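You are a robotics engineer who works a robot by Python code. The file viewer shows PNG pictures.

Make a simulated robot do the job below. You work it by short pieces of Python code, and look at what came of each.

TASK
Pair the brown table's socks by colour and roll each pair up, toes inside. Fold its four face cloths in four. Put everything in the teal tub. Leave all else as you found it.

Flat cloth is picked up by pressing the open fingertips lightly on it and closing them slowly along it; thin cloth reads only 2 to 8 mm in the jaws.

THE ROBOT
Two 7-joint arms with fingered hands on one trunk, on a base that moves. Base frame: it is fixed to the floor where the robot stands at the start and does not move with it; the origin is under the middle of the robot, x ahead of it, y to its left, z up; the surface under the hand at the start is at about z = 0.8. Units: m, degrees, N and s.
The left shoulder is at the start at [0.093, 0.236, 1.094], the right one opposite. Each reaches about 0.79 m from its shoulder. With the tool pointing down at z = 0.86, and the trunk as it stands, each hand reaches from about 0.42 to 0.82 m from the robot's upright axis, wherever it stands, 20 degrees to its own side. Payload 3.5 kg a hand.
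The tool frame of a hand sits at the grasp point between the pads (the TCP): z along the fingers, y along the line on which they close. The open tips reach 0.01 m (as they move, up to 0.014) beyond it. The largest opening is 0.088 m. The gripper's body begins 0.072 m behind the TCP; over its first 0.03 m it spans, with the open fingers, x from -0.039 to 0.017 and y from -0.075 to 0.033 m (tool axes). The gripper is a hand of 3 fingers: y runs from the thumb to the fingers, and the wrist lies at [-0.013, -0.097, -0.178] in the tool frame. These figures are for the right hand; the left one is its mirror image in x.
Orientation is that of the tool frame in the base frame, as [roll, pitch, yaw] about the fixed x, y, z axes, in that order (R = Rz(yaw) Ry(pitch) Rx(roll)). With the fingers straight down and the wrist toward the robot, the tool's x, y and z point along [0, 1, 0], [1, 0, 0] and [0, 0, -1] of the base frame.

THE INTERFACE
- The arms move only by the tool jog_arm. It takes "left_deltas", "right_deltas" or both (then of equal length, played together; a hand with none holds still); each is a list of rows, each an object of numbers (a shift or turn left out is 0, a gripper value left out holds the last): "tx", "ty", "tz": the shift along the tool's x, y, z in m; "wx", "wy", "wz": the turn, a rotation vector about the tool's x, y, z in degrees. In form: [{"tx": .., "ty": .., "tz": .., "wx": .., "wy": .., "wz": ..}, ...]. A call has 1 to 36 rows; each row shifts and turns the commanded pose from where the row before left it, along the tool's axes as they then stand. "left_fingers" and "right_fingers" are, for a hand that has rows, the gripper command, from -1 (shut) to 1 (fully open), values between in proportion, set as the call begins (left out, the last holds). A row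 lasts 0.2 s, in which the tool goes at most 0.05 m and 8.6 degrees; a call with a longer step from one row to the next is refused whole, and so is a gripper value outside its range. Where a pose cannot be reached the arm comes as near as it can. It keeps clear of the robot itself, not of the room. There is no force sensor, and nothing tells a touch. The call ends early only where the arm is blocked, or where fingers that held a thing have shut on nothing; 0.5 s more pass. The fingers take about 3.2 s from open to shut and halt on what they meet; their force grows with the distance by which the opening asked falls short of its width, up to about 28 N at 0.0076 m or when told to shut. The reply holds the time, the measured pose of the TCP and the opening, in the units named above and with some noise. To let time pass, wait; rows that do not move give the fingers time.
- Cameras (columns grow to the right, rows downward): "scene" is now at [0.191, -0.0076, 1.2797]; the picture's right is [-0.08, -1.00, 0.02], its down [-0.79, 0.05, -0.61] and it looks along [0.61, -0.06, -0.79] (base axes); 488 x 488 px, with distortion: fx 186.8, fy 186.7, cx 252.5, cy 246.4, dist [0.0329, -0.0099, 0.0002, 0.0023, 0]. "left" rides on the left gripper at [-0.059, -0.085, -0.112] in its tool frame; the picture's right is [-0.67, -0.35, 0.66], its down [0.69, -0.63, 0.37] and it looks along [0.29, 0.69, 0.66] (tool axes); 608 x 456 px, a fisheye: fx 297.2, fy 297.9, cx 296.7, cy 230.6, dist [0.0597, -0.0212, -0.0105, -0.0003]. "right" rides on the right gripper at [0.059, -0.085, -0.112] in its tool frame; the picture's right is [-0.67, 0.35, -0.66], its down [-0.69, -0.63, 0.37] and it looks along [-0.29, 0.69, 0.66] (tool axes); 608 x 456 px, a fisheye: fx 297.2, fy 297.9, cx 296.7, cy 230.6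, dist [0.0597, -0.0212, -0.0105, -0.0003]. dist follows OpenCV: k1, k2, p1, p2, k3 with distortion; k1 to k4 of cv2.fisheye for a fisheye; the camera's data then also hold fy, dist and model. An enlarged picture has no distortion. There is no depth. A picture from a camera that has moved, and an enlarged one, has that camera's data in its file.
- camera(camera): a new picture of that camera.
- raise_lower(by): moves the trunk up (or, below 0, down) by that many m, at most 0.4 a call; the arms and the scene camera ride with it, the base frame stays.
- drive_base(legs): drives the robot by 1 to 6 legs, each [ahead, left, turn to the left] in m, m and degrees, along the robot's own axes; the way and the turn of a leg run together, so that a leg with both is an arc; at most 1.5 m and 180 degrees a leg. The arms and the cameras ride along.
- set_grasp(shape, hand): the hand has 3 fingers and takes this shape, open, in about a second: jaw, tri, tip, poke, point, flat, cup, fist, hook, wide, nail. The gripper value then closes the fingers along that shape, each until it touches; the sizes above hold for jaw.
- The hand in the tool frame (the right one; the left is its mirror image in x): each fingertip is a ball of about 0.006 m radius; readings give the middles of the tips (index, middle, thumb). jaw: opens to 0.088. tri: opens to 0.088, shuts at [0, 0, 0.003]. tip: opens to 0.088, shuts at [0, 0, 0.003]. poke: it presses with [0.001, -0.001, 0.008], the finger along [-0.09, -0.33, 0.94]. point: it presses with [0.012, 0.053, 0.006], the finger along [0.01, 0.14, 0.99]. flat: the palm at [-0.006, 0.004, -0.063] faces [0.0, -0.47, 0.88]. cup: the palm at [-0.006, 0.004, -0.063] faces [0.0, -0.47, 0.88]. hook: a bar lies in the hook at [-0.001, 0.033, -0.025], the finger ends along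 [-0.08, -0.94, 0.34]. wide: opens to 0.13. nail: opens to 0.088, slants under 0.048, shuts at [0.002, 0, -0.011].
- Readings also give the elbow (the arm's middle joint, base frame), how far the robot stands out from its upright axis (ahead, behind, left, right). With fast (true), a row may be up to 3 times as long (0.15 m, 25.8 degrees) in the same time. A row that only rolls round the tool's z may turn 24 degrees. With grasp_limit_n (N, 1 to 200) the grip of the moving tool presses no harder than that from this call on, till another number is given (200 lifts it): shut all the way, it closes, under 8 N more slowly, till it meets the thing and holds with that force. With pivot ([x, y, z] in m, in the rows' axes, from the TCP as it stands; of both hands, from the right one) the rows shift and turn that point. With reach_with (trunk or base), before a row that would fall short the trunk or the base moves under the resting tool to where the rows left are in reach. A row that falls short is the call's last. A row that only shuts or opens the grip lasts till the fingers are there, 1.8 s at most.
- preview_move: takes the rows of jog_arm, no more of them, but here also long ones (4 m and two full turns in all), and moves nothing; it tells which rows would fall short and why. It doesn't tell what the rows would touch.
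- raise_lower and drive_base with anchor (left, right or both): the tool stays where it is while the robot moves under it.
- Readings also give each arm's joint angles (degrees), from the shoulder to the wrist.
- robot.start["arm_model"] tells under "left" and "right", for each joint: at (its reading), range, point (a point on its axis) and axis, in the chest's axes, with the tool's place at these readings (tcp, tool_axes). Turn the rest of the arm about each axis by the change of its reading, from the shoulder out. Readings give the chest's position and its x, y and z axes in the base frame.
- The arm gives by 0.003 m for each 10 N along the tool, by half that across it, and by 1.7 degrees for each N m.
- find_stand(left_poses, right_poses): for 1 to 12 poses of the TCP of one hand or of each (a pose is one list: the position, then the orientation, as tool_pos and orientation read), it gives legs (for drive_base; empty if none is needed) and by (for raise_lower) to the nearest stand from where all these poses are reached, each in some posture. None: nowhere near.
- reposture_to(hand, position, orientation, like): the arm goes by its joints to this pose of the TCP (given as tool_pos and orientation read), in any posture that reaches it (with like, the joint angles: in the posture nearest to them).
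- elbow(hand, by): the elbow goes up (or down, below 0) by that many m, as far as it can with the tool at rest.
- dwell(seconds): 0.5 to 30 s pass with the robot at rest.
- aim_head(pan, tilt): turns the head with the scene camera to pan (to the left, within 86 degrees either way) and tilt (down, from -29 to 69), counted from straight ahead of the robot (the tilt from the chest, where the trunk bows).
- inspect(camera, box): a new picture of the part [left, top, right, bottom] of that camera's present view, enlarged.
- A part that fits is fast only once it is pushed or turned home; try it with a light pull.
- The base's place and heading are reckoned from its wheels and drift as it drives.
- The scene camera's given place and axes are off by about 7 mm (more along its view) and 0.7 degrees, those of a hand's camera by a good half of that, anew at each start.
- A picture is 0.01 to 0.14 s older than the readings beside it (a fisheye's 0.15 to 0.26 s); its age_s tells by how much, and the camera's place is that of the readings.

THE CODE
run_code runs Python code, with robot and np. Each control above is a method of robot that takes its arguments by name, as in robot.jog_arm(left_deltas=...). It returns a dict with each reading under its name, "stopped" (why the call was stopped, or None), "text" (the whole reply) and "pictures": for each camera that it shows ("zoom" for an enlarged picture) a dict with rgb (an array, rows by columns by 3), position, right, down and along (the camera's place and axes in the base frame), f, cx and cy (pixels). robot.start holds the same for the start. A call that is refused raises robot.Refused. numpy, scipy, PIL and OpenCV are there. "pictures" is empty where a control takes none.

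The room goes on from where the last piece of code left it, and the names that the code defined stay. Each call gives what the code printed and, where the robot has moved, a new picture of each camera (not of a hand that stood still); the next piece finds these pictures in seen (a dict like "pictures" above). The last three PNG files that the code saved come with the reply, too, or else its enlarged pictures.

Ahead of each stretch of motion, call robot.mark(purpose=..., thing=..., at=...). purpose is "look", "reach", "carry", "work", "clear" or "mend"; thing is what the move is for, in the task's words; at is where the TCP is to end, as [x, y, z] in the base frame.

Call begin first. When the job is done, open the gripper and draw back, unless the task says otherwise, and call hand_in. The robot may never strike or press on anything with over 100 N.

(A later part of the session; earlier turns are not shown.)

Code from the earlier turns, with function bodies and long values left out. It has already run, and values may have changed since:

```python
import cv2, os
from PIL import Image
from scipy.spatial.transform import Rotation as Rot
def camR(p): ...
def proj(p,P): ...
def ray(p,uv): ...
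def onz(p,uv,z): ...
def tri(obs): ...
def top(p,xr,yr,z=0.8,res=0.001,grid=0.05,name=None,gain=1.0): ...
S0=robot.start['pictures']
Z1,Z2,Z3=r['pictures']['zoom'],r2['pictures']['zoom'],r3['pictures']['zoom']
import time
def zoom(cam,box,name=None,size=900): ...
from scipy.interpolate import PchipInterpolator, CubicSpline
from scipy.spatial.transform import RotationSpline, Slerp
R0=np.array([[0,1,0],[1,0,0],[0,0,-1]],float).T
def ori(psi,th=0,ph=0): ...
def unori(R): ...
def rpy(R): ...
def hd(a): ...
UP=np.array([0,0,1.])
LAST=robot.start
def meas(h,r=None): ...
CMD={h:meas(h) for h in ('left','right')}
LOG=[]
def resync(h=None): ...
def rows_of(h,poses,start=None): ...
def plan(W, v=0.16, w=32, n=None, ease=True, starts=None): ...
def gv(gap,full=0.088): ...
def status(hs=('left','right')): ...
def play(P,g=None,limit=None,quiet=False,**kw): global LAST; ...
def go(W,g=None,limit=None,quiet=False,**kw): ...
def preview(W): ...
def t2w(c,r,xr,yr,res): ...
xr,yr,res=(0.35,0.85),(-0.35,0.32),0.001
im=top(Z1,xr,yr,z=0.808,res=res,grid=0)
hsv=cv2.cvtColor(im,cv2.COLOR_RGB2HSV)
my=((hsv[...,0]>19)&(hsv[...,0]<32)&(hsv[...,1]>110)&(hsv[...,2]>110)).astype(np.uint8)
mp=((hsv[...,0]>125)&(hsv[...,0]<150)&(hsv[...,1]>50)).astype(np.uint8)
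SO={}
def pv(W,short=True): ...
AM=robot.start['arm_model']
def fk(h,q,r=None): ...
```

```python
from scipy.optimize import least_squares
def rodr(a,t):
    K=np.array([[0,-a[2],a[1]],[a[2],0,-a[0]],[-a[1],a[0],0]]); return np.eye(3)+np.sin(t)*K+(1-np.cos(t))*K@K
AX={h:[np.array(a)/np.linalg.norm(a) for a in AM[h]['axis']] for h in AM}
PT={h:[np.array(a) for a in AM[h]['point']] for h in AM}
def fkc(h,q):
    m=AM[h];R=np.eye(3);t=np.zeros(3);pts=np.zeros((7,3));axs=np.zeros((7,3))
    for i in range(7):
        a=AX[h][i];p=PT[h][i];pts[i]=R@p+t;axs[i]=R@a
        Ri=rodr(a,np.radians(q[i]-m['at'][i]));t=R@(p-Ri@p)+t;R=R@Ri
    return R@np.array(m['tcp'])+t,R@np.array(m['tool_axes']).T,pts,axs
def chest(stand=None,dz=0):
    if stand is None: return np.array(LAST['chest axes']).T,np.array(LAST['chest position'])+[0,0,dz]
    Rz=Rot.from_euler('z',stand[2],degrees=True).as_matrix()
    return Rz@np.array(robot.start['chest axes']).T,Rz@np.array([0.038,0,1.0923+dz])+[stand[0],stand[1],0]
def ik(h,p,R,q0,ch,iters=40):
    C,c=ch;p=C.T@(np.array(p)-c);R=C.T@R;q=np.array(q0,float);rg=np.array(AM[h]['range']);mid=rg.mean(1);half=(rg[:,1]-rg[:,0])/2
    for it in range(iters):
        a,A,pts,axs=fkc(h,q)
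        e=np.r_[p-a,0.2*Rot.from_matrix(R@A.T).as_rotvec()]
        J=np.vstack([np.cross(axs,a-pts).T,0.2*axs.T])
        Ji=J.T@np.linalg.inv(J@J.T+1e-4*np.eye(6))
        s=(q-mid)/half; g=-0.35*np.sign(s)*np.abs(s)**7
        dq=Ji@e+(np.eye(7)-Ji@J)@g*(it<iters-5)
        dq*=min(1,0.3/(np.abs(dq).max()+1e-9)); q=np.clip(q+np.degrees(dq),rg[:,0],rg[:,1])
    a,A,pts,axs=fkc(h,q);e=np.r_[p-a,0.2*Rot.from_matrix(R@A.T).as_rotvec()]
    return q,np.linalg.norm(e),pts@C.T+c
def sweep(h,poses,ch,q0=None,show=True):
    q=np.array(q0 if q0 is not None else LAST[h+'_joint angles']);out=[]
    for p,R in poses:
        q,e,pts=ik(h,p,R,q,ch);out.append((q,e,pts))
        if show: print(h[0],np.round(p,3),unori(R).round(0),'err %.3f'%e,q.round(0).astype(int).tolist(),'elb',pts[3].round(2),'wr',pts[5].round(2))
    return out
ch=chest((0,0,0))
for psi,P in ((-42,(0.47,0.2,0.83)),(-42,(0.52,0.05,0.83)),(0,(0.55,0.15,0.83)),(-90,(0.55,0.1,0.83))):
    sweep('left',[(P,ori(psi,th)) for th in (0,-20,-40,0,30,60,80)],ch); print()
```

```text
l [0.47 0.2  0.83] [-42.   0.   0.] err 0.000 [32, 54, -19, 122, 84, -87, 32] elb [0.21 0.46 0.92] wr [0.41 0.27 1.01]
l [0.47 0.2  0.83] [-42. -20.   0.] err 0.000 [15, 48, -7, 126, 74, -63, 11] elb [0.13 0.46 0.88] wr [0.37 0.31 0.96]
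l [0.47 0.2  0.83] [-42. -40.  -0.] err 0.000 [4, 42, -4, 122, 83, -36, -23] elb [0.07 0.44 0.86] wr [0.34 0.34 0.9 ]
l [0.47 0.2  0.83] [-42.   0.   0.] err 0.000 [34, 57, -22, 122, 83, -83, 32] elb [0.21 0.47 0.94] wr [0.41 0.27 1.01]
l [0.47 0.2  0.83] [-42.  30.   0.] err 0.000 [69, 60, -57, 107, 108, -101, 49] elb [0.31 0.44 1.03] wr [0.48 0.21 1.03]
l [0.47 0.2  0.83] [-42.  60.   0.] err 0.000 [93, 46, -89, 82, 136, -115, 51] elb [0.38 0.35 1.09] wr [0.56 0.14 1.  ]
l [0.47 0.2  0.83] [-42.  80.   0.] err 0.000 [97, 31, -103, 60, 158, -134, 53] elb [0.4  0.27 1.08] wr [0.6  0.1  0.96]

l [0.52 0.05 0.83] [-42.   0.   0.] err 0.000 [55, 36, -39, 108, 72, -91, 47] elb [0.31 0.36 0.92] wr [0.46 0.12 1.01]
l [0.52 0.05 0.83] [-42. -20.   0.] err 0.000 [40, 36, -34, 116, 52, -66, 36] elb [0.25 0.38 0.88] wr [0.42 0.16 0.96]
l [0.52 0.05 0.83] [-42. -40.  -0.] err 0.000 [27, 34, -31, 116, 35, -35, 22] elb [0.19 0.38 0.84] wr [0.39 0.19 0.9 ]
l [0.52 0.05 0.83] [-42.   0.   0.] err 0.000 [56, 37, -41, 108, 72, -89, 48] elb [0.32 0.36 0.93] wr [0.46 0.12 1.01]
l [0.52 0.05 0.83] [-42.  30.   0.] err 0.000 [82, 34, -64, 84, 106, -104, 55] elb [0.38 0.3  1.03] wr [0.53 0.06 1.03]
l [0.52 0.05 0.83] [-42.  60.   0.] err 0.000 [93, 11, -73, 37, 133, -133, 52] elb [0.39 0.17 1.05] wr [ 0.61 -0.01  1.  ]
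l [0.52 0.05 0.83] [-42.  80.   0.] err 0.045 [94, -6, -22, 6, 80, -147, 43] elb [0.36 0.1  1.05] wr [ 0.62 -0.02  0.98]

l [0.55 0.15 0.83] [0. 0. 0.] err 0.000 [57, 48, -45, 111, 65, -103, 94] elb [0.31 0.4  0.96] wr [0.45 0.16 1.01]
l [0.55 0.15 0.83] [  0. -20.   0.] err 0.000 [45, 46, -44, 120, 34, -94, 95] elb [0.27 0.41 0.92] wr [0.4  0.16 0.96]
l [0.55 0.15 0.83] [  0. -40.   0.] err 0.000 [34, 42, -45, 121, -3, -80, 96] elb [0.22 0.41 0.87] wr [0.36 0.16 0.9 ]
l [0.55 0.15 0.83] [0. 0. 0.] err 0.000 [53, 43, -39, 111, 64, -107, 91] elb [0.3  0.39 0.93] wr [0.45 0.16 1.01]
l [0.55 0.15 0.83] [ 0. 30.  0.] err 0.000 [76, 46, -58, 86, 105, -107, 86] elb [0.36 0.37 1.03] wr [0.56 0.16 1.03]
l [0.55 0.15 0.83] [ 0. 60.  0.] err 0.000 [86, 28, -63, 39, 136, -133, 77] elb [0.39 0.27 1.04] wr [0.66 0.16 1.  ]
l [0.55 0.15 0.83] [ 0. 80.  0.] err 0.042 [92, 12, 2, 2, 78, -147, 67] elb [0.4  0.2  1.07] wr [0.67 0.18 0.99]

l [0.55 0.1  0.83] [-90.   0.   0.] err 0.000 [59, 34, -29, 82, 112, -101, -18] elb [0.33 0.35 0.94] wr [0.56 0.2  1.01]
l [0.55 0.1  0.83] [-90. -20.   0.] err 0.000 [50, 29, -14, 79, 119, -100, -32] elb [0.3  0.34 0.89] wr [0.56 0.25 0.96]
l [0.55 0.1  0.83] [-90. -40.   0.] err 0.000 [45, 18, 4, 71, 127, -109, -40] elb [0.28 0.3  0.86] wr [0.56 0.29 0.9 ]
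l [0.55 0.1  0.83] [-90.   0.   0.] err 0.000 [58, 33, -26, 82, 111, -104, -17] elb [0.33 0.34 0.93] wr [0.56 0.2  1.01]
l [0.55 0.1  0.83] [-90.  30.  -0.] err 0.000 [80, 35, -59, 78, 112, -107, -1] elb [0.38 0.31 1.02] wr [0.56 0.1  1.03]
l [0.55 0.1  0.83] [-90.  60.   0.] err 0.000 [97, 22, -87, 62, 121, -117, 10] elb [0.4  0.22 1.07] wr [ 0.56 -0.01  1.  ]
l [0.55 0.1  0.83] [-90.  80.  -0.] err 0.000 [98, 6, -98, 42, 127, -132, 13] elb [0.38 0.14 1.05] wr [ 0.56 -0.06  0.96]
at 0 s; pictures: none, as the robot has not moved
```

```python
def PL(l): return [list(map(float,p))+list(map(float,rpy(R))) for p,R in l]
for yl,yr_ in ((-42,12),(-50,12)):
    L=[((0.53,-0.055,0.81),ori(yl)),((0.465,0.21,0.81),ori(yl)),((0.555,-0.18,0.81),ori(yl)),((0.49,0.08,0.81),ori(yl))]
    R_=[((0.715,-0.1,0.81),ori(yr_)),((0.655,0.165,0.81),ori(yr_)),((0.745,-0.245,0.81),ori(yr_)),((0.685,0.02,0.81),ori(yr_))]
    print(robot.find_stand(left_poses=PL(L),right_poses=PL(R_))['text'])
for st in ((0,0,0),(0.07,0,5),(0.08,-0.04,13)):
    print(st); sweep('left',L,chest(st)); sweep('right',R_,chest(st))
```

```text
legs: [[0.15, 0.0, 0.0], [0.0, 0.0, 15.0]]
by: 0.0
legs: [[0.15, 0.0, 0.0], [0.0, 0.0, 15.0]]
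by: 0.0
(0, 0, 0)
l [ 0.53  -0.055  0.81 ] [-50.   0.   0.] err 0.000 [63, 21, -47, 92, 67, -84, 40] elb [0.34 0.27 0.92] wr [0.48 0.03 0.99]
l [0.465 0.21  0.81 ] [-50.   0.   0.] err 0.000 [34, 64, -28, 119, 87, -71, 18] elb [0.2  0.49 0.96] wr [0.41 0.29 0.99]
l [ 0.555 -0.18   0.81 ] [-50.   0.   0.] err 0.000 [82, 4, -59, 60, 68, -68, 38] elb [0.37 0.16 0.99] wr [ 0.5  -0.1   0.99]
l [0.49 0.08 0.81] [-50.   0.   0.] err 0.000 [59, 51, -53, 114, 75, -71, 40] elb [0.3  0.42 0.97] wr [0.44 0.16 0.99]
r [ 0.715 -0.1    0.81 ] [12.  0.  0.] err 0.000 [100, 33, -106, 55, -105, 39, -146] elb [ 0.4  -0.27  1.1 ] wr [ 0.62 -0.13  0.99]
r [0.655 0.165 0.81 ] [12.  0.  0.] err 0.016 [101, -16, -103, 6, -102, 54, -154] elb [ 0.32 -0.04  1.04] wr [0.55 0.12 0.98]
r [ 0.745 -0.245  0.81 ] [12.  0.  0.] err 1.431 [-64, -23, -139, 2, -147, 29, -172] elb [-0.17 -0.06  1.01] wr [-0.4   0.07  0.89]
r [0.685 0.02  0.81 ] [12.  0.  0.] err 1.022 [158, 58, 49, 2, 26, 151, -65] elb [ 0.21 -0.37  1.36] wr [ 0.35 -0.48  1.58]
(0.07, 0, 5)
l [ 0.53  -0.055  0.81 ] [-50.   0.   0.] err 0.000 [63, 19, -54, 102, 65, -88, 51] elb [0.38 0.29 0.92] wr [0.48 0.03 0.99]
l [0.465 0.21  0.81 ] [-50.   0.   0.] err 0.000 [34, 67, -33, 130, 82, -69, 24] elb [0.23 0.51 0.97] wr [0.41 0.29 0.99]
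l [ 0.555 -0.18   0.81 ] [-50.   0.   0.] err 0.000 [82, 2, -66, 73, 65, -72, 52] elb [0.42 0.18 0.98] wr [ 0.5  -0.1   0.99]
l [0.49 0.08 0.81] [-50.   0.   0.] err 0.000 [62, 51, -61, 125, 69, -72, 51] elb [0.35 0.44 0.98] wr [0.44 0.16 0.99]
r [ 0.715 -0.1    0.81 ] [12.  0.  0.] err 0.000 [101, 52, -107, 89, -134, 46, -116] elb [ 0.47 -0.33  1.13] wr [ 0.62 -0.13  0.99]
r [0.655 0.165 0.81 ] [12.  0.  0.] err 0.000 [112, 9, -111, 63, -122, 57, -107] elb [ 0.46 -0.1   1.12] wr [0.56 0.13 0.99]
r [ 0.745 -0.245  0.81 ] [12.  0.  0.] err 0.000 [98, 65, -110, 81, -112, 30, -140] elb [ 0.44 -0.39  1.13] wr [ 0.65 -0.28  0.99]
r [0.685 0.02  0.81 ] [12.  0.  0.] err 0.000 [109, 34, -113, 85, -134, 51, -103] elb [ 0.49 -0.23  1.15] wr [ 0.59 -0.01  0.99]
(0.08, -0.04, 13)
l [ 0.53  -0.055  0.81 ] [-50.   0.   0.] err 0.000 [64, 17, -55, 101, 68, -86, 44] elb [0.35 0.28 0.92] wr [0.48 0.03 0.99]
l [0.465 0.21  0.81 ] [-50.   0.   0.] err 0.000 [40, 62, -36, 124, 89, -70, 14] elb [0.19 0.48 0.97] wr [0.41 0.29 0.99]
l [ 0.555 -0.18   0.81 ] [-50.   0.   0.] err 0.000 [84, 0, -69, 74, 68, -69, 48] elb [0.4  0.17 0.99] wr [ 0.5  -0.1   0.99]
l [0.49 0.08 0.81] [-50.   0.   0.] err 0.000 [66, 49, -65, 121, 73, -67, 41] elb [0.31 0.42 0.99] wr [0.44 0.16 0.99]
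r [ 0.715 -0.1    0.81 ] [12.  0.  0.] err 0.000 [100, 60, -106, 98, -143, 53, -108] elb [ 0.51 -0.35  1.14] wr [ 0.62 -0.13  0.99]
r [0.655 0.165 0.81 ] [12.  0.  0.] err 0.000 [112, 14, -113, 68, -125, 60, -101] elb [ 0.49 -0.11  1.13] wr [0.56 0.13 0.99]
r [ 0.745 -0.245  0.81 ] [12.  0.  0.] err 0.000 [93, 77, -105, 94, -130, 37, -127] elb [ 0.46 -0.43  1.14] wr [ 0.65 -0.28  0.99]
r [0.685 0.02  0.81 ] [12.  0.  0.] err 0.000 [109, 39, -114, 92, -139, 57, -96] elb [ 0.53 -0.24  1.15] wr [ 0.59 -0.01  0.99]
at 0 s; pictures: scene
```

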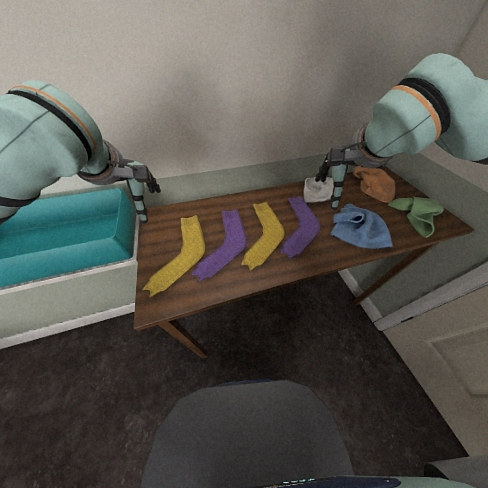

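```python
zl=zoom('left',[110,270,370,456],'a.png',1000)
print({a:b for a,b in zl.items() if a!='rgb'},zl['rgb'].shape)
Image.fromarray(S0['left']['rgb'][250:456,90:400]).resize((1240,824),Image.BICUBIC).save('b.png')
for zz in (0.6,0.7,0.8,0.85,0.9,0.95):
    P=onz(Z3,[[277,212],[295,95],[322,268]],zz); print(zz,P.round(3).tolist(),proj(S0['left'],P).round(0).tolist())
```

```text
{'position': array([0.4425, 0.1297, 1.1159]), 'right': array([-0.3496, -0.6699, -0.655 ]), 'down': array([-0.6296,  0.6857, -0.3653]), 'along': array([ 0.6939,  0.2847, -0.6614]), 'f': 503.1, 'cx': 455.0, 'cy': -4.0, 'age_s': 0.179} (608, 608, 3)
0.6 [[0.809, 0.576, 0.6], [1.182, 0.664, 0.6], [0.673, 0.453, 0.6]] [[262.0, 335.0], [216.0, 256.0], [316.0, 357.0]]
0.7 [[0.718, 0.49, 0.7], [1.036, 0.565, 0.7], [0.602, 0.385, 0.7]] [[264.0, 343.0], [215.0, 258.0], [325.0, 369.0]]
0.8 [[0.627, 0.404, 0.8], [0.89, 0.467, 0.8], [0.531, 0.317, 0.8]] [[269.0, 358.0], [214.0, 261.0], [339.0, 389.0]]
0.85 [[0.582, 0.361, 0.85], [0.818, 0.417, 0.85], [0.496, 0.283, 0.85]] [[272.0, 369.0], [213.0, 263.0], [351.0, 406.0]]
0.9 [[0.536, 0.318, 0.9], [0.745, 0.368, 0.9], [0.46, 0.249, 0.9]] [[278.0, 387.0], [212.0, 266.0], [370.0, 431.0]]
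0.95 [[0.491, 0.275, 0.95], [0.672, 0.318, 0.95], [0.425, 0.216, 0.95]] [[289.0, 417.0], [209.0, 272.0], [403.0, 473.0]]
at 0 s; pictures: a.png, b.png
```

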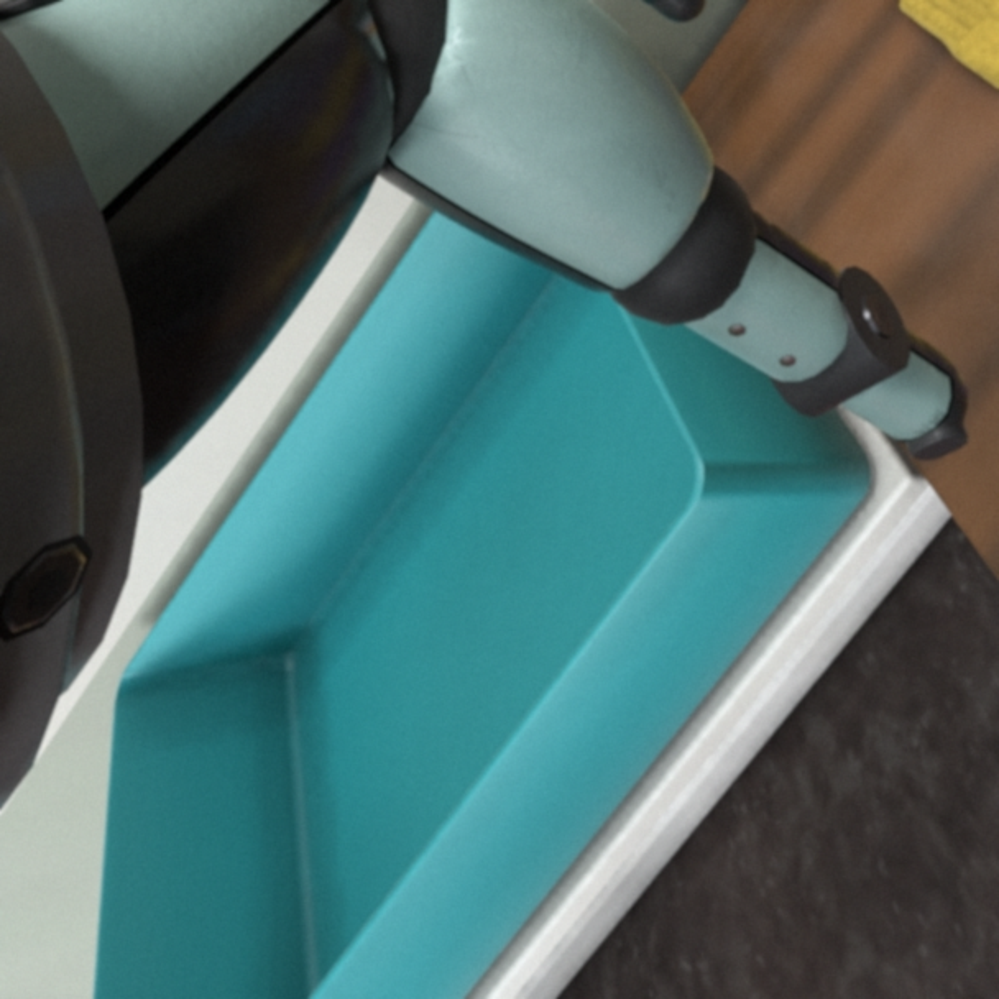

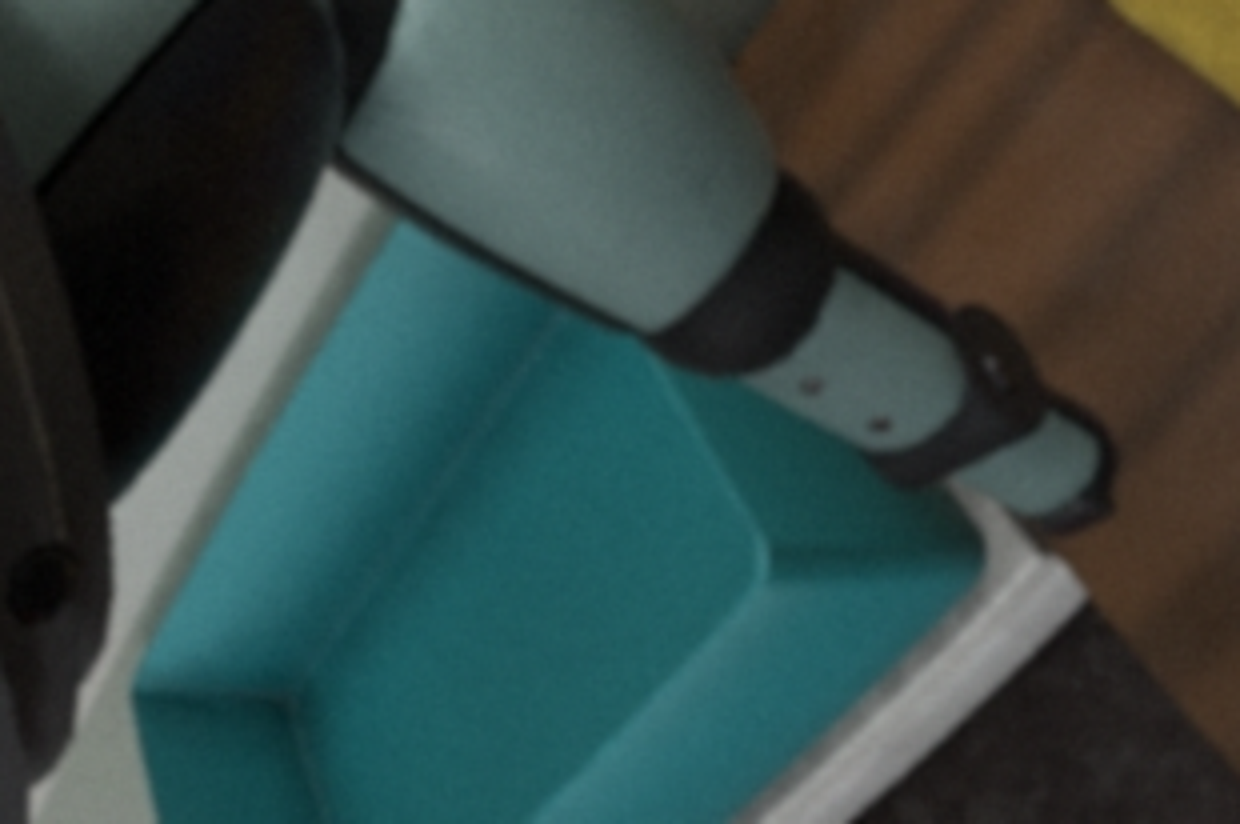

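```python
robot.mark(purpose='reach',thing='socks',at=[0.655,-0.107,1.025])
LAST=robot.drive_base(legs=[[0.096,-0.041,13]]); resync(); print(LAST['text'])
```

```text
clock: 1.8
left_tool_pos: [0.5723, 0.2684, 1.004]
left_orientation: [-179.9, 0.0, 102.7]
left_finger_gap: 0.0877
left_shape: jaw
left_fingertips: [[-0.005, 0.0495, 0.0019], [0.0091, 0.0502, 0.0039], [-0.0007, -0.0498, 0.0012]]
left_joint angles: [72.3, 60.0, -32.3, 119.1, 102.1, -124.7, 104.0]
left_elbow: [0.314, 0.464, 1.059]
right_tool_pos: [0.6528, -0.1108, 1.0261]
right_orientation: [-179.8, 0.0, 102.7]
right_finger_gap: 0.0877
right_shape: jaw
right_fingertips: [[0.0054, 0.0495, 0.0019], [-0.0088, 0.0499, 0.0034], [-0.0004, -0.0503, 0.0006]]
right_joint angles: [98.0, 77.7, -64.4, 120.1, -135.6, 95.9, -141.3]
right_elbow: [0.475, -0.419, 1.174]
trunk travel left (down, up): [-0.173, 0.282]
robot x, y, heading: [0.0957, -0.0296, 12.8]
stands out: [0.59, 0.26, 0.51, 0.52]
chest position: [0.1349, -0.0226, 1.0923]
chest axes: [[0.9534, 0.2147, -0.2119], [-0.2196, 0.9756, 0.0], [0.2068, 0.0465, 0.9773]]
head pan, tilt: [-4.7, 40.3]
at 2 s; pictures: scene, right, left
```

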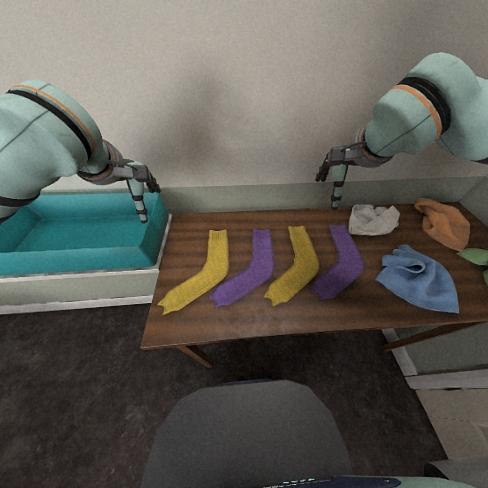

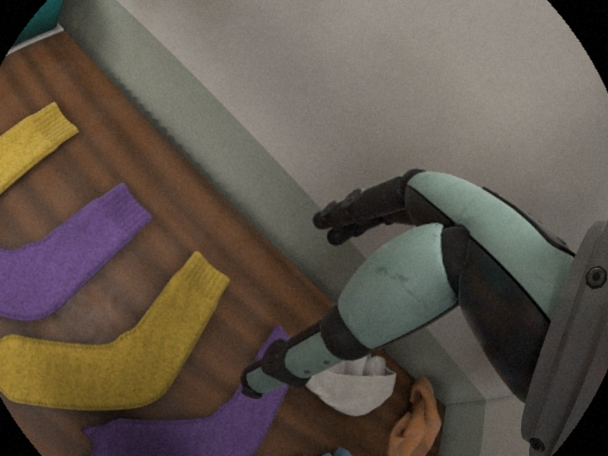

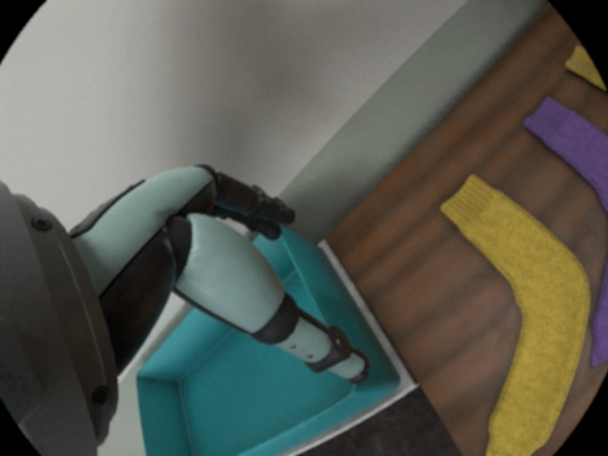

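```python
VIEWS=[]  # (cam, pic, toolpose, tag)
def keep(cam,p,tag): VIEWS.append((cam,p,None if cam=='scene' else meas(cam),tag,LAST['clock'])); return p
S1={c:keep(c,robot.camera(camera=c)['pictures'][c],'s1') for c in ('scene','left','right')}
A1=keep('scene',zoom('scene',[145,160,375,390]),'s1z')
A2=keep('scene',zoom('scene',[150,205,280,335]),'s1z')
A3=keep('scene',zoom('scene',[250,200,380,330]),'s1z')
def masks(im):
    hsv=cv2.cvtColor(im,cv2.COLOR_RGB2HSV)
    return {'Y':((hsv[...,0]>19)&(hsv[...,0]<32)&(hsv[...,1]>110)&(hsv[...,2]>90)).astype(np.uint8),'P':((hsv[...,0]>125)&(hsv[...,0]<150)&(hsv[...,1]>50)).astype(np.uint8)}
def socks(p,z=0.808,xr=(0.35,0.85),yr=(-0.35,0.32),res=0.001):
    out={}
    for nm,m in masks(top(p,xr,yr,z=z,res=res,grid=0)).items():
        n,lab,st,ce=cv2.connectedComponentsWithStats(m)
        ids=sorted([i for i in range(1,n) if st[i,4]>5000],key=lambda i:ce[i][0])
        for k,i in enumerate(ids):
            rr,cc=np.nonzero(lab==i); P=np.stack([xr[1]-rr*res,yr[1]-cc*res],1); out[nm+str(k+1)]=P
            c=P.mean(0); w_,V=np.linalg.eigh(np.cov(P.T)); d=V[:,1]*np.sign(V[0,1])
            print(nm,k+1,len(P),c.round(4),np.degrees(np.arctan2(d[1],d[0])).round(1),((P-c)@d).min().round(3),((P-c)@d).max().round(3))
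    return out
SO=socks(A1)
top(A1,(0.3,0.9),(-0.4,0.4),z=0.808,name='a.png',res=0.0008)
top(S1['right'],(0.3,0.9),(-0.4,0.4),z=0.808,name='b.png',res=0.0008)
```

```text
Y 1 20165 [0.5498 0.1691] -14.2 -0.158 0.155
Y 2 19902 [ 0.6096 -0.0937] -13.5 -0.158 0.155
P 1 19759 [0.5764 0.0373] -19.4 -0.157 0.154
P 2 19588 [ 0.6366 -0.2247] -17.6 -0.157 0.153
at 2 s; pictures: a.png, b.png
```

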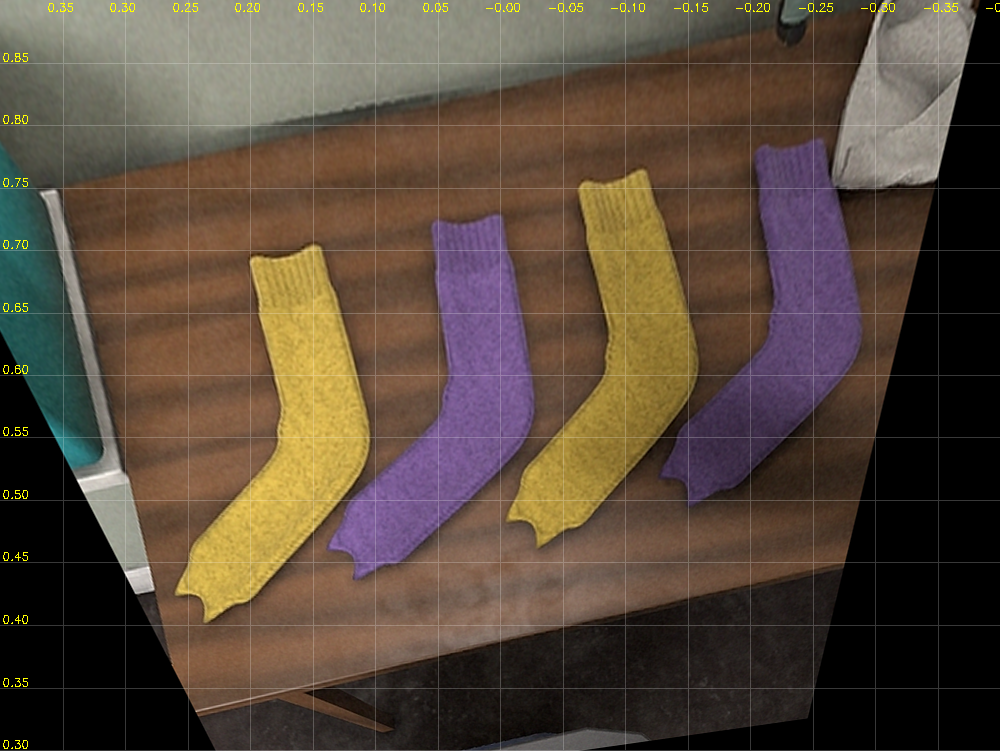

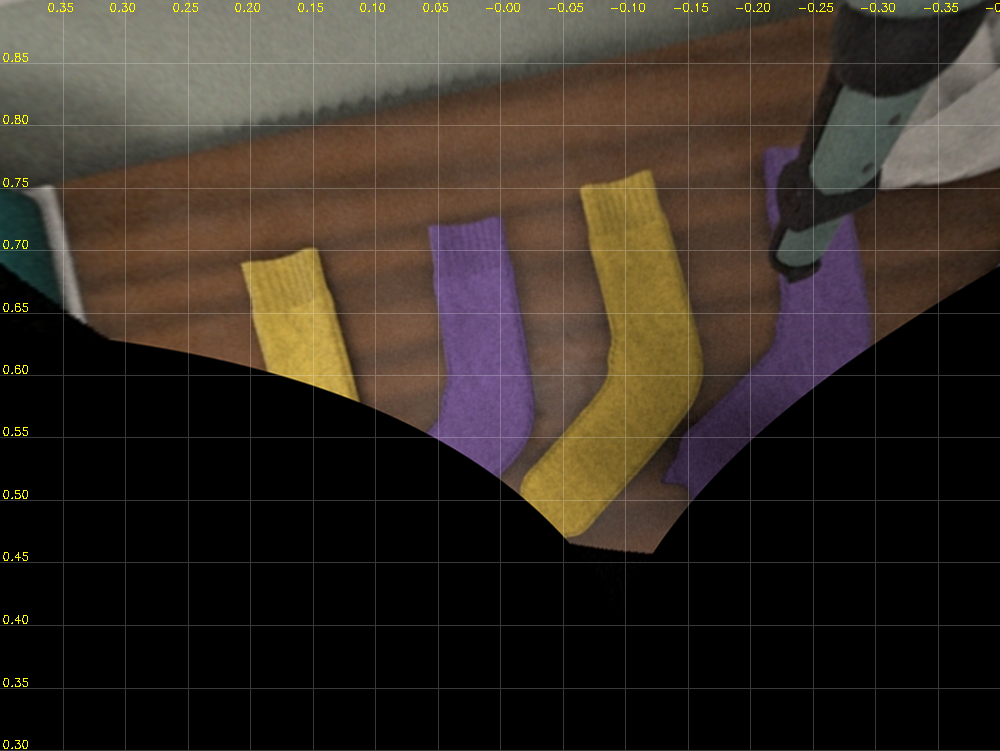

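```python
pl=np.array([0.511,-0.052,0]); pr=np.array([0.722,-0.099,0])
W={'left':[((0.525,0.06,0.95),ori(-25)),(pl+UP*0.865,ori(-41))],'right':[((0.70,-0.103,0.945),ori(13)),(pr+UP*0.865,ori(13))]}
print(pv(W))
robot.mark(purpose='reach',thing='yellow sock',at=(pr+UP*0.865).tolist())
go(W,g={'left':gv(0.045),'right':gv(0.045)})
```

```text
every row is in reach
left pos [ 0.5099 -0.0521  0.8663] ypr [-41.1   0.1  -0.2] err mm [-1.1 -0.1  1.3] deg 0.2 gap 0.044 tips [[-0.0051, 0.0283, 0.0039], [0.0093, 0.028, 0.0041], [0.0002, -0.0291, 0.0024]] elb [0.384, 0.276, 0.928] q [66, 16, -53, 114, 72, -107, 70]
right pos [ 0.7212 -0.0997  0.8664] ypr [13.2 -0.1  0. ] err mm [-0.8 -0.7  1.4] deg 0.2 gap 0.0443 tips [[0.005, 0.0285, 0.0031], [-0.0096, 0.0285, 0.0028], [0.0004, -0.0289, 0.0021]] elb [0.504, -0.392, 1.087] q [81, 66, -71, 106, -149, 76, -134]
t 5.6 stopped None
wall 3 s
at 6 s; pictures: scene, right, left
```

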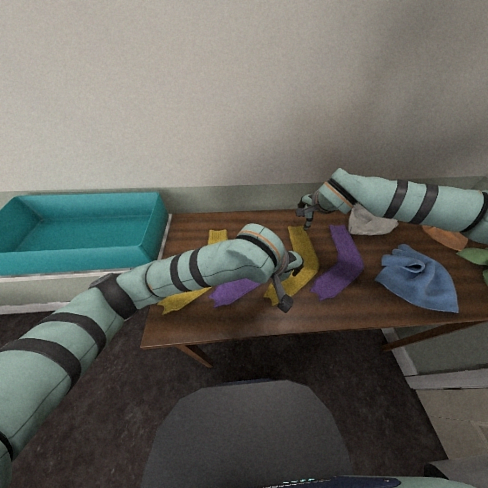

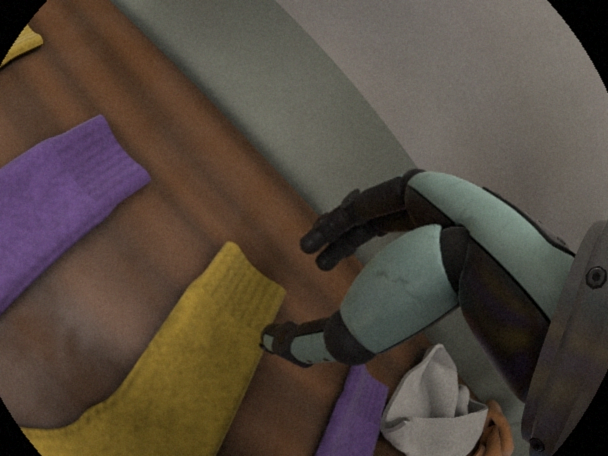

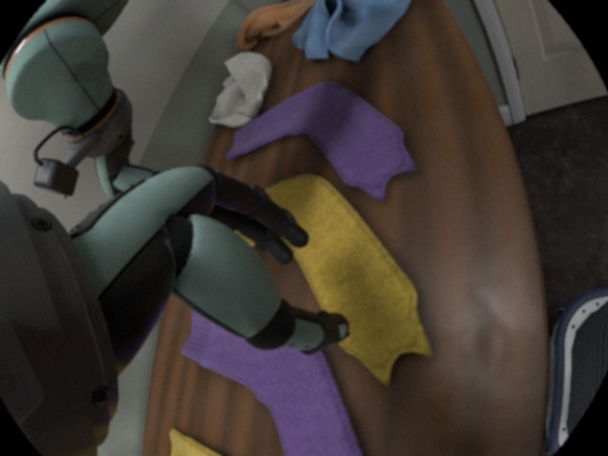

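```python
S2={c:keep(c,robot.camera(camera=c)['pictures'][c],'s2') for c in ('scene','left','right')}
zl2=keep('left',zoom('left',[290,130,480,400]),'s2z'); zr2=keep('right',zoom('right',[60,100,330,330]),'s2z')
# features: horn tips and cuff corners, with outward directions
F={}
for k,P in SO.items():
    for nm,a in (('hl',125),('hr',175),('cl',55),('cr',-35)):
        if nm[0]=='h':
            Q=P[P[:,0]<P[:,0].min()+0.06]
        else: Q=P[P[:,0]>P[:,0].max()-0.03]
        a={'hl':115,'hr':165,'cl':55,'cr':-35}[nm]
        F[k+nm]=(Q[np.argmax(Q@hd(a)[:2])],a)
def detect(p,k,z=0.808):
    c,a=F[k]; res=0.0004; xr=(c[0]-0.016,c[0]+0.016); yr=(c[1]-0.016,c[1]+0.016)
    im=top(p,xr,yr,z=z,res=res,grid=0)
    if (im.sum(2)==0).any(): return None
    f=im.astype(float)+1
    s=(f[...,1]-f[...,2])/f.sum(2) if k[0]=='Y' else (f[...,2]-f[...,1])/f.sum(2)
    s=cv2.GaussianBlur(s,(0,0),1.0)
    hi,lo=np.percentile(s,93),np.percentile(s,30)
    if hi-lo<0.08: return None
    m=(s>(hi+lo)/2).astype(np.uint8); n,lab,st,ce=cv2.connectedComponentsWithStats(m)
    i=1+np.argmax(st[1:,4]); rr,cc=np.nonzero(lab==i); P=np.stack([xr[1]-rr*res,yr[1]-cc*res],1)
    d=P@hd(a)[:2]; q=P[d>d.max()-0.0006].mean(0)
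    if np.abs(q-c).max()>0.014: return None
    return q
allv=[('scene',Z1,None),('left',S0['left'],meas('left',robot.start)),('right',S0['right'],meas('right',robot.start))]+[(a,b,c) for a,b,c,d,e in VIEWS]
OBS=[]
for vi,(cam,p,tp) in enumerate(allv):
    if cam=='scene' and p.get('model'): continue
    s=[]
    for k in F:
        q=detect(p,k)
        if q is not None: OBS.append((vi,k,proj(p,np.r_[q,0.808])[0])); s.append('%s%s'%(k,((q-F[k][0])*1000).round(0).astype(int).tolist()))
    print(vi,cam,' '.join(s))
```

```text
0 scene Y1hl[1, -2] Y1hr[-1, -2] Y1cl[6, 2] Y1cr[5, 0] Y2hl[2, 1] Y2hr[1, -3] Y2cl[5, 2] Y2cr[7, 1] P1hl[0, 0] P1hr[0, 0] P1cl[4, 1] P1cr[4, 0] P2hl[1, 1] P2hr[0, -1] P2cl[5, 1] P2cr[3, -1]
1 left Y1cl[-3, -4] Y1cr[-3, -1] Y2cl[-3, 1] Y2cr[1, 3] P1hl[-2, -1] P1hr[-2, -1] P1cl[-5, 0] P1cr[-2, -1] P2cl[-4, 2] P2cr[-1, -6]
2 right Y1cl[7, 6] Y1cr[4, 3] Y2cl[10, 2] Y2cr[8, 4] P1cl[5, 6] P1cr[6, 1] P2hl[1, -1] P2hr[-1, -2] P2cl[9, -2] P2cr[8, -5]
4 left Y1cl[-7, -3] Y1cr[-5, -2] Y2cl[-8, 1] P1hl[-3, 0] P1cl[-6, -1] P1cr[-3, -4]
5 right Y1cl[-2, 6] Y1cr[-1, 3] Y2cl[-2, 2] Y2cr[1, -3] P1cl[-3, 4] P1cr[-1, -2] P2hl[-4, -1] P2cl[0, -5]
6 scene Y1hl[3, 0] Y1hr[-2, -4] Y1cl[3, 2] Y1cr[2, 0] Y2hl[0, 0] Y2hr[0, -2] Y2cl[3, 1] Y2cr[3, -1] P1hl[-1, 0] P1hr[-1, 0] P1cl[1, 1] P1cr[1, 0] P2hl[-1, 1] P2hr[-1, -1] P2cl[1, 1] P2cr[1, -1]
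7 scene Y1hr[-2, -3] Y1cl[1, 1] Y1cr[1, 0] Y2hl[-1, 0] Y2hr[-1, -1] P1hl[-1, 0] P1hr[-2, 1] P1cl[0, 1] P1cr[1, -1]
8 scene Y2hl[-1, 0] Y2hr[-1, -1] Y2cl[1, 1] Y2cr[2, 0] P1cr[0, -1] P2hl[-1, 1] P2hr[-1, 0] P2cl[1, 1] P2cr[1, -2]
10 left Y2hl[-7, -3] Y2hr[-6, -3] Y2cr[12, -9] P1cl[-1, -2] P1cr[-4, 0] P2hl[-7, 0] P2hr[-7, -1] P2cl[0, -4] P2cr[-2, -8]
11 right Y1cr[-2, 3] Y2cl[0, 0] Y2cr[2, -3] P1cl[-1, 7] P1cr[0, -1] P2cl[-3, -7]
12 left Y2hr[-7, -3] P2hl[-8, 1] P2hr[-8, 0]
13 right Y2cl[0, -1] Y2cr[2, -4] P1cl[-1, 6] P1cr[0, -1]
at 6 s; pictures: 034_zoom.png, 035_zoom.png
```

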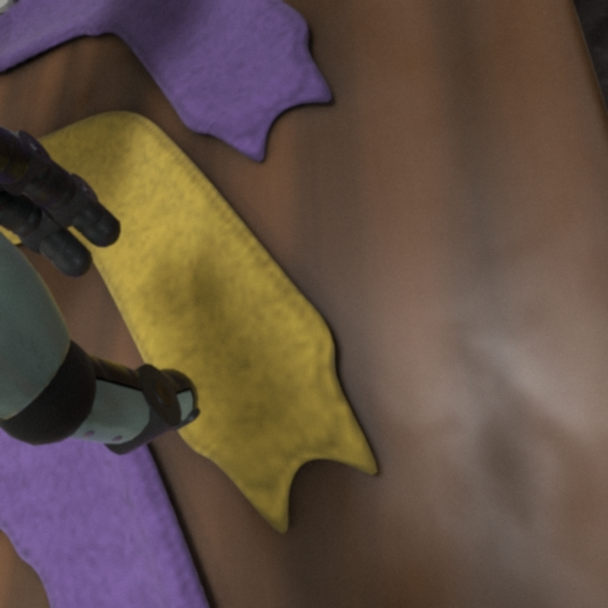

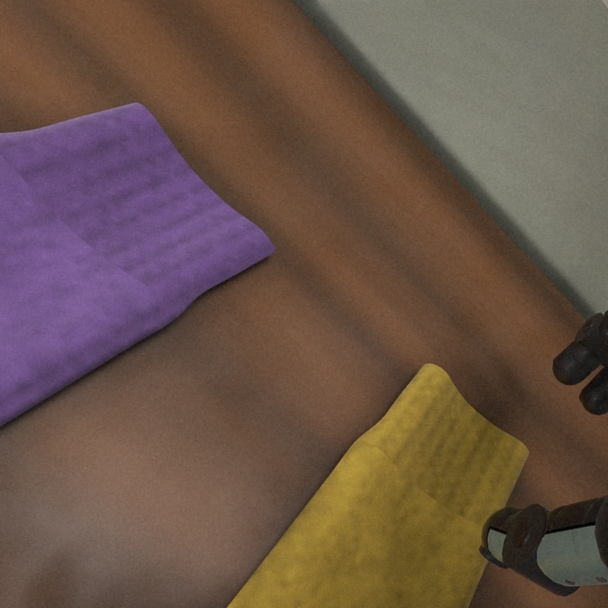

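```python
def corr(p,d):
    q=dict(p); R=camR(p); q['position']=np.asarray(p['position'])+R.T@d[:3]
    R2=Rot.from_rotvec(d[3:]).as_matrix()@R; q['right'],q['down'],q['along']=R2; return q
def tipsW(h,r=None):
    r=r or LAST; p,R=meas(h,r); return np.array(r[h+'_fingertips'])@R.T+p
print(proj(zl2,tipsW('left')).round(1),proj(zr2,tipsW('right')).round(1))
zl3=zoom('left',[265,205,365,365]); zr3=zoom('right',[245,220,355,370])
out=[]
for z,h in ((zl3,'left'),(zr3,'right')):
    im=np.clip(z['rgb']*1.8,0,255).astype(np.uint8).copy()
    for P in tipsW(h):
        u=proj(z,P)[0]; rad=0.006*z['f']/((P-z['position'])@z['along']); cv2.circle(im,(int(u[0]),int(u[1])),int(rad),(255,0,0),1); print(h,u.round(1),round(rad,1))
    out.append(im)
Image.fromarray(np.hstack(out)).save('a.png')
```

```text
[[ 98.3 237.4]
 [ 69.1 268.4]
 [162.4 405.7]] [[548.5 367.5]
 [577.8 396. ]
 [485.7 526.9]]
left [234.5 136.8] 37.1
left [177.7 197. ] 36.2
left [359.3 464.3] 48.1
right [293.5  92. ] 39.6
right [358.  154.6] 38.7
right [155.7 441.9] 51.5
at 6 s; pictures: a.png
```

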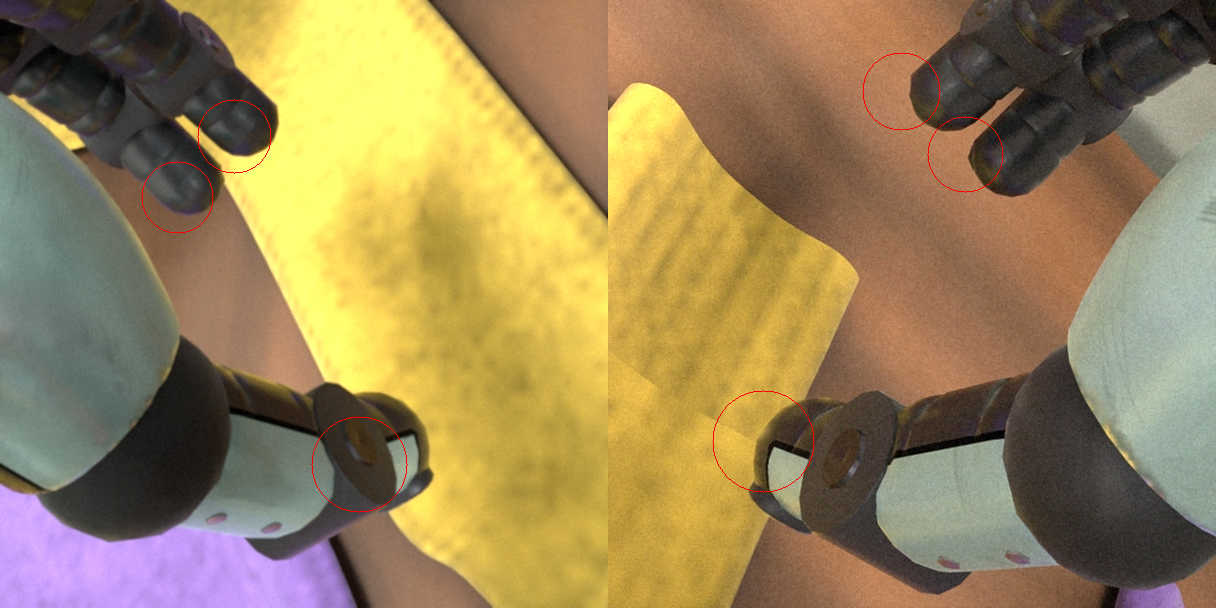

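```python
TIPO=[('left',zl3,tipsW('left'),[[243,119],[188,178],[378,443]]),('right',zr3,tipsW('right'),[[339,93],[398,158],[200,450]])]
keys=list(F); cams=['scene','left','right']
def unpack(x):
    D={c:x[6*i:6*i+6] for i,c in enumerate(cams)}
    return D,x[18:21],x[21:23],x[23:].reshape(-1,2)
def resid(x):
    D,dr,zz,XY=unpack(x); r=[]
    for c in cams:
        s=(0.005,0.008) if c=='scene' else (0.0028,0.0045); r+=list(D[c][:3]/s[0])+list(D[c][3:]/s[1])
    r+=list(dr/[0.003,0.003,0.005])
    cp={vi:corr(v[1],D[v[0]]) for vi,v in enumerate(allv)}
    for vi,k,uv in OBS:
        if (vi,k)==(10,'Y2cr'): continue
        X=np.r_[XY[keys.index(k)],zz[0 if k[2]=='h' else 1]]
        if vi<3: X=X+np.r_[dr[0]-dr[2]*X[1],dr[1]+dr[2]*X[0],0]
        d=ray(cp[vi],uv)[0]; v=X-cp[vi]['position']; e=np.cross(d,v)
        r+=list(e/(0.0007+0.002*np.linalg.norm(v)))
    for c,z,P,uv in TIPO:
        q=corr(z,D[c]); r+=list((np.cross(ray(q,uv),P-q['position'])/np.array([[0.0006],[0.0006],[0.0015]])).ravel())
    return np.array(r)
x0=np.r_[np.zeros(21),0.808,0.808,np.array([F[k][0] for k in keys]).ravel()]
sol=least_squares(resid,x0,loss='soft_l1',x_scale=0.003,max_nfev=30)
D,dr,zz,XY=unpack(sol.x); cov=np.linalg.inv(sol.jac.T@sol.jac)
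print({c:(D[c][:3]*1000).round(1).tolist()+np.degrees(D[c][3:]).round(2).tolist() for c in D},dr,zz,np.sqrt(np.diag(cov))[21:23],np.sqrt(np.mean(sol.fun**2)))
for k,q in zip(keys,XY): print(k,q.round(4),((q-F[k][0])*1000).round(1))
```

```text
{'scene': [-3.1, 5.0, -0.9, -0.04, -0.16, 0.11], 'left': [-1.8, 2.9, -1.0, -0.07, -0.05, 0.16], 'right': [-6.1, -0.2, 1.9, 0.02, 0.14, 0.36]} [ 0.00238134 -0.00094095  0.00321524] [0.80543375 0.81180758] [0.00216204 0.00196474] 0.4762591918655252
Y1hl [0.4217 0.2601] [-3.3  0.1]
Y1hr [0.3975 0.2348] [-6.5 -2.2]
Y1cl [0.6841 0.1973] [-8.9 -1.7]
Y1cr [0.6945 0.144 ] [-8.5 -1. ]
Y2hl [ 0.4801 -0.0043] [-4.9  0.7]
Y2hr [ 0.4581 -0.0294] [-4.9 -0.4]
Y2cl [ 0.743  -0.0619] [-9.   3.1]
Y2cr [ 0.756 -0.113] [-7.  3.]
P1hl [0.4565 0.1388] [-5.5  0.8]
P1hr [0.4322 0.1167] [-5.8  0.7]
P1cl [0.7116 0.0546] [-9.4  1.6]
P1cr [7.189e-01 6.000e-04] [-8.1 -0.4]
P2hl [ 0.5136 -0.1263] [-5.4  1.7]
P2hr [ 0.4906 -0.1498] [-5.4  0.2]
P2cl [ 0.7699 -0.2028] [-9.1  3.2]
P2cr [ 0.7795 -0.2543] [-8.5  0.7]
at 6 s; pictures: none, as the robot has not moved
```

```python
def pic(cam): return corr(robot.camera(camera=cam)['pictures'][cam],D[cam])
def zm(cam,box,name=None,size=800): return corr(zoom(cam,box,name,size),D[cam])
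def zat(cam,P,half,name=None,size=800):
    p=pic(cam); u=proj(p,P)[0]; H,Wd=p['rgb'].shape[:2]
    l=int(np.clip(u[0]-half,0,Wd-2*half)); t=int(np.clip(u[1]-half,0,H-2*half))
    return zm(cam,[l,t,l+2*half,t+2*half],name,size)
def side(ps,name='a.png',gain=1.0,h=None):
    ims=[p['rgb'] if isinstance(p,dict) else p for p in ps]; h=h or max(i.shape[0] for i in ims)
    ims=[cv2.resize(i,(int(i.shape[1]*h/i.shape[0]),h),interpolation=cv2.INTER_CUBIC) for i in ims]
    Image.fromarray(np.clip(np.hstack(ims)*float(gain),0,255).astype(np.uint8)).save(name)
def hands(hs=('left','right'),half=120,name='a.png',gain=1.3):
    ps=[zat(h,meas(h)[0],half) for h in hs]; side(ps,name,gain); return ps
pl=np.array([0.506,-0.052,0]); pr=np.array([0.714,-0.096,0])
robot.mark(purpose='reach',thing='yellow sock',at=(pr+UP*0.816).tolist())
go({'left':[(pl+UP*0.816,ori(-41))],'right':[(pr+UP*0.816,ori(13))]},v=0.07)
hands()
```

```text
left pos [ 0.5049 -0.052   0.8182] ypr [-41.1   0.1  -0.2] err mm [-1.1  0.   2.2] deg 0.2 gap 0.044 tips [[-0.0051, 0.0283, 0.0039], [0.0093, 0.028, 0.0041], [0.0002, -0.0291, 0.0024]] elb [0.36, 0.28, 0.898] q [60, 15, -56, 113, 63, -100, 65]
right pos [ 0.7135 -0.0966  0.8178] ypr [13.1 -0.1  0. ] err mm [-0.5 -0.6  1.8] deg 0.1 gap 0.0443 tips [[0.005, 0.0285, 0.0031], [-0.0096, 0.0285, 0.0028], [0.0004, -0.0289, 0.0021]] elb [0.504, -0.387, 1.0609] q [76, 63, -73, 105, -155, 73, -129]
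t 7.0 stopped None
wall 2 s
at 7 s; pictures: scene, right, left, a.png
```

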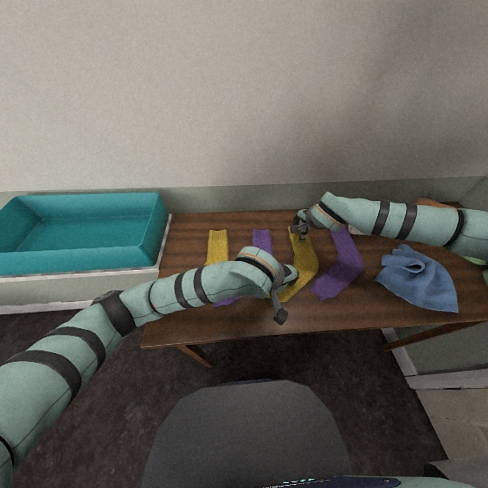

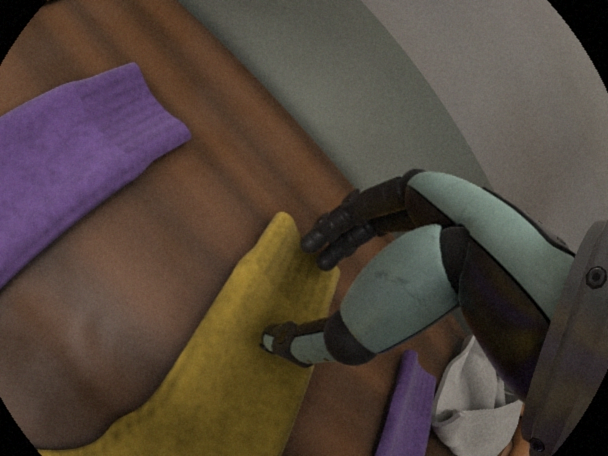

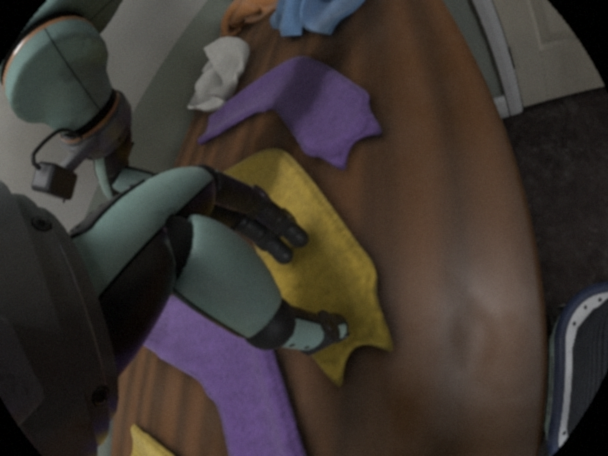

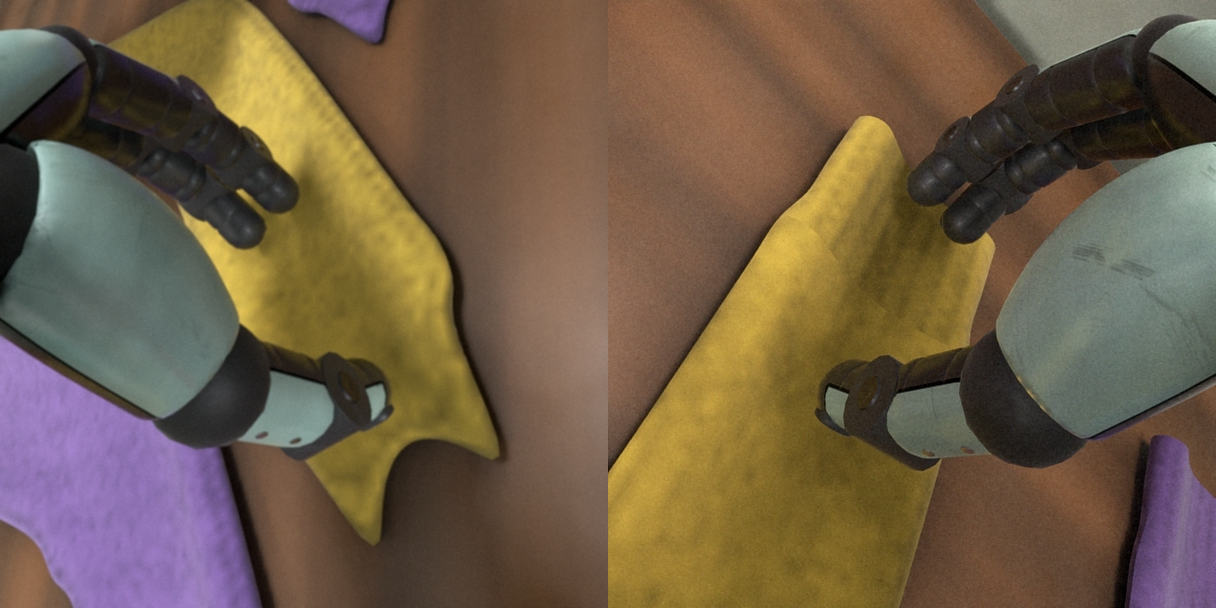

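```python
go({'left':[(pl+UP*0.813,ori(-41))],'right':[(pr+UP*0.813,ori(13))]},n=1)
hands()
```

```text
left pos [ 0.505  -0.0528  0.8145] ypr [-41.1   0.1  -0.2] err mm [-1.  -0.8  1.5] deg 0.2 gap 0.044 tips [[-0.0051, 0.0283, 0.0039], [0.0093, 0.028, 0.0041], [0.0002, -0.0291, 0.0024]] elb [0.359, 0.279, 0.896] q [60, 15, -57, 112, 62, -100, 65]
right pos [ 0.7135 -0.0962  0.8149] ypr [13.2 -0.1  0. ] err mm [-0.5 -0.2  1.9] deg 0.2 gap 0.0443 tips [[0.005, 0.0285, 0.0031], [-0.0096, 0.0285, 0.0028], [0.0004, -0.0289, 0.0021]] elb [0.504, -0.387, 1.059] q [76, 63, -73, 105, -155, 73, -129]
t 7.5 stopped None
wall 1 s
at 8 s; pictures: scene, left, a.png
```

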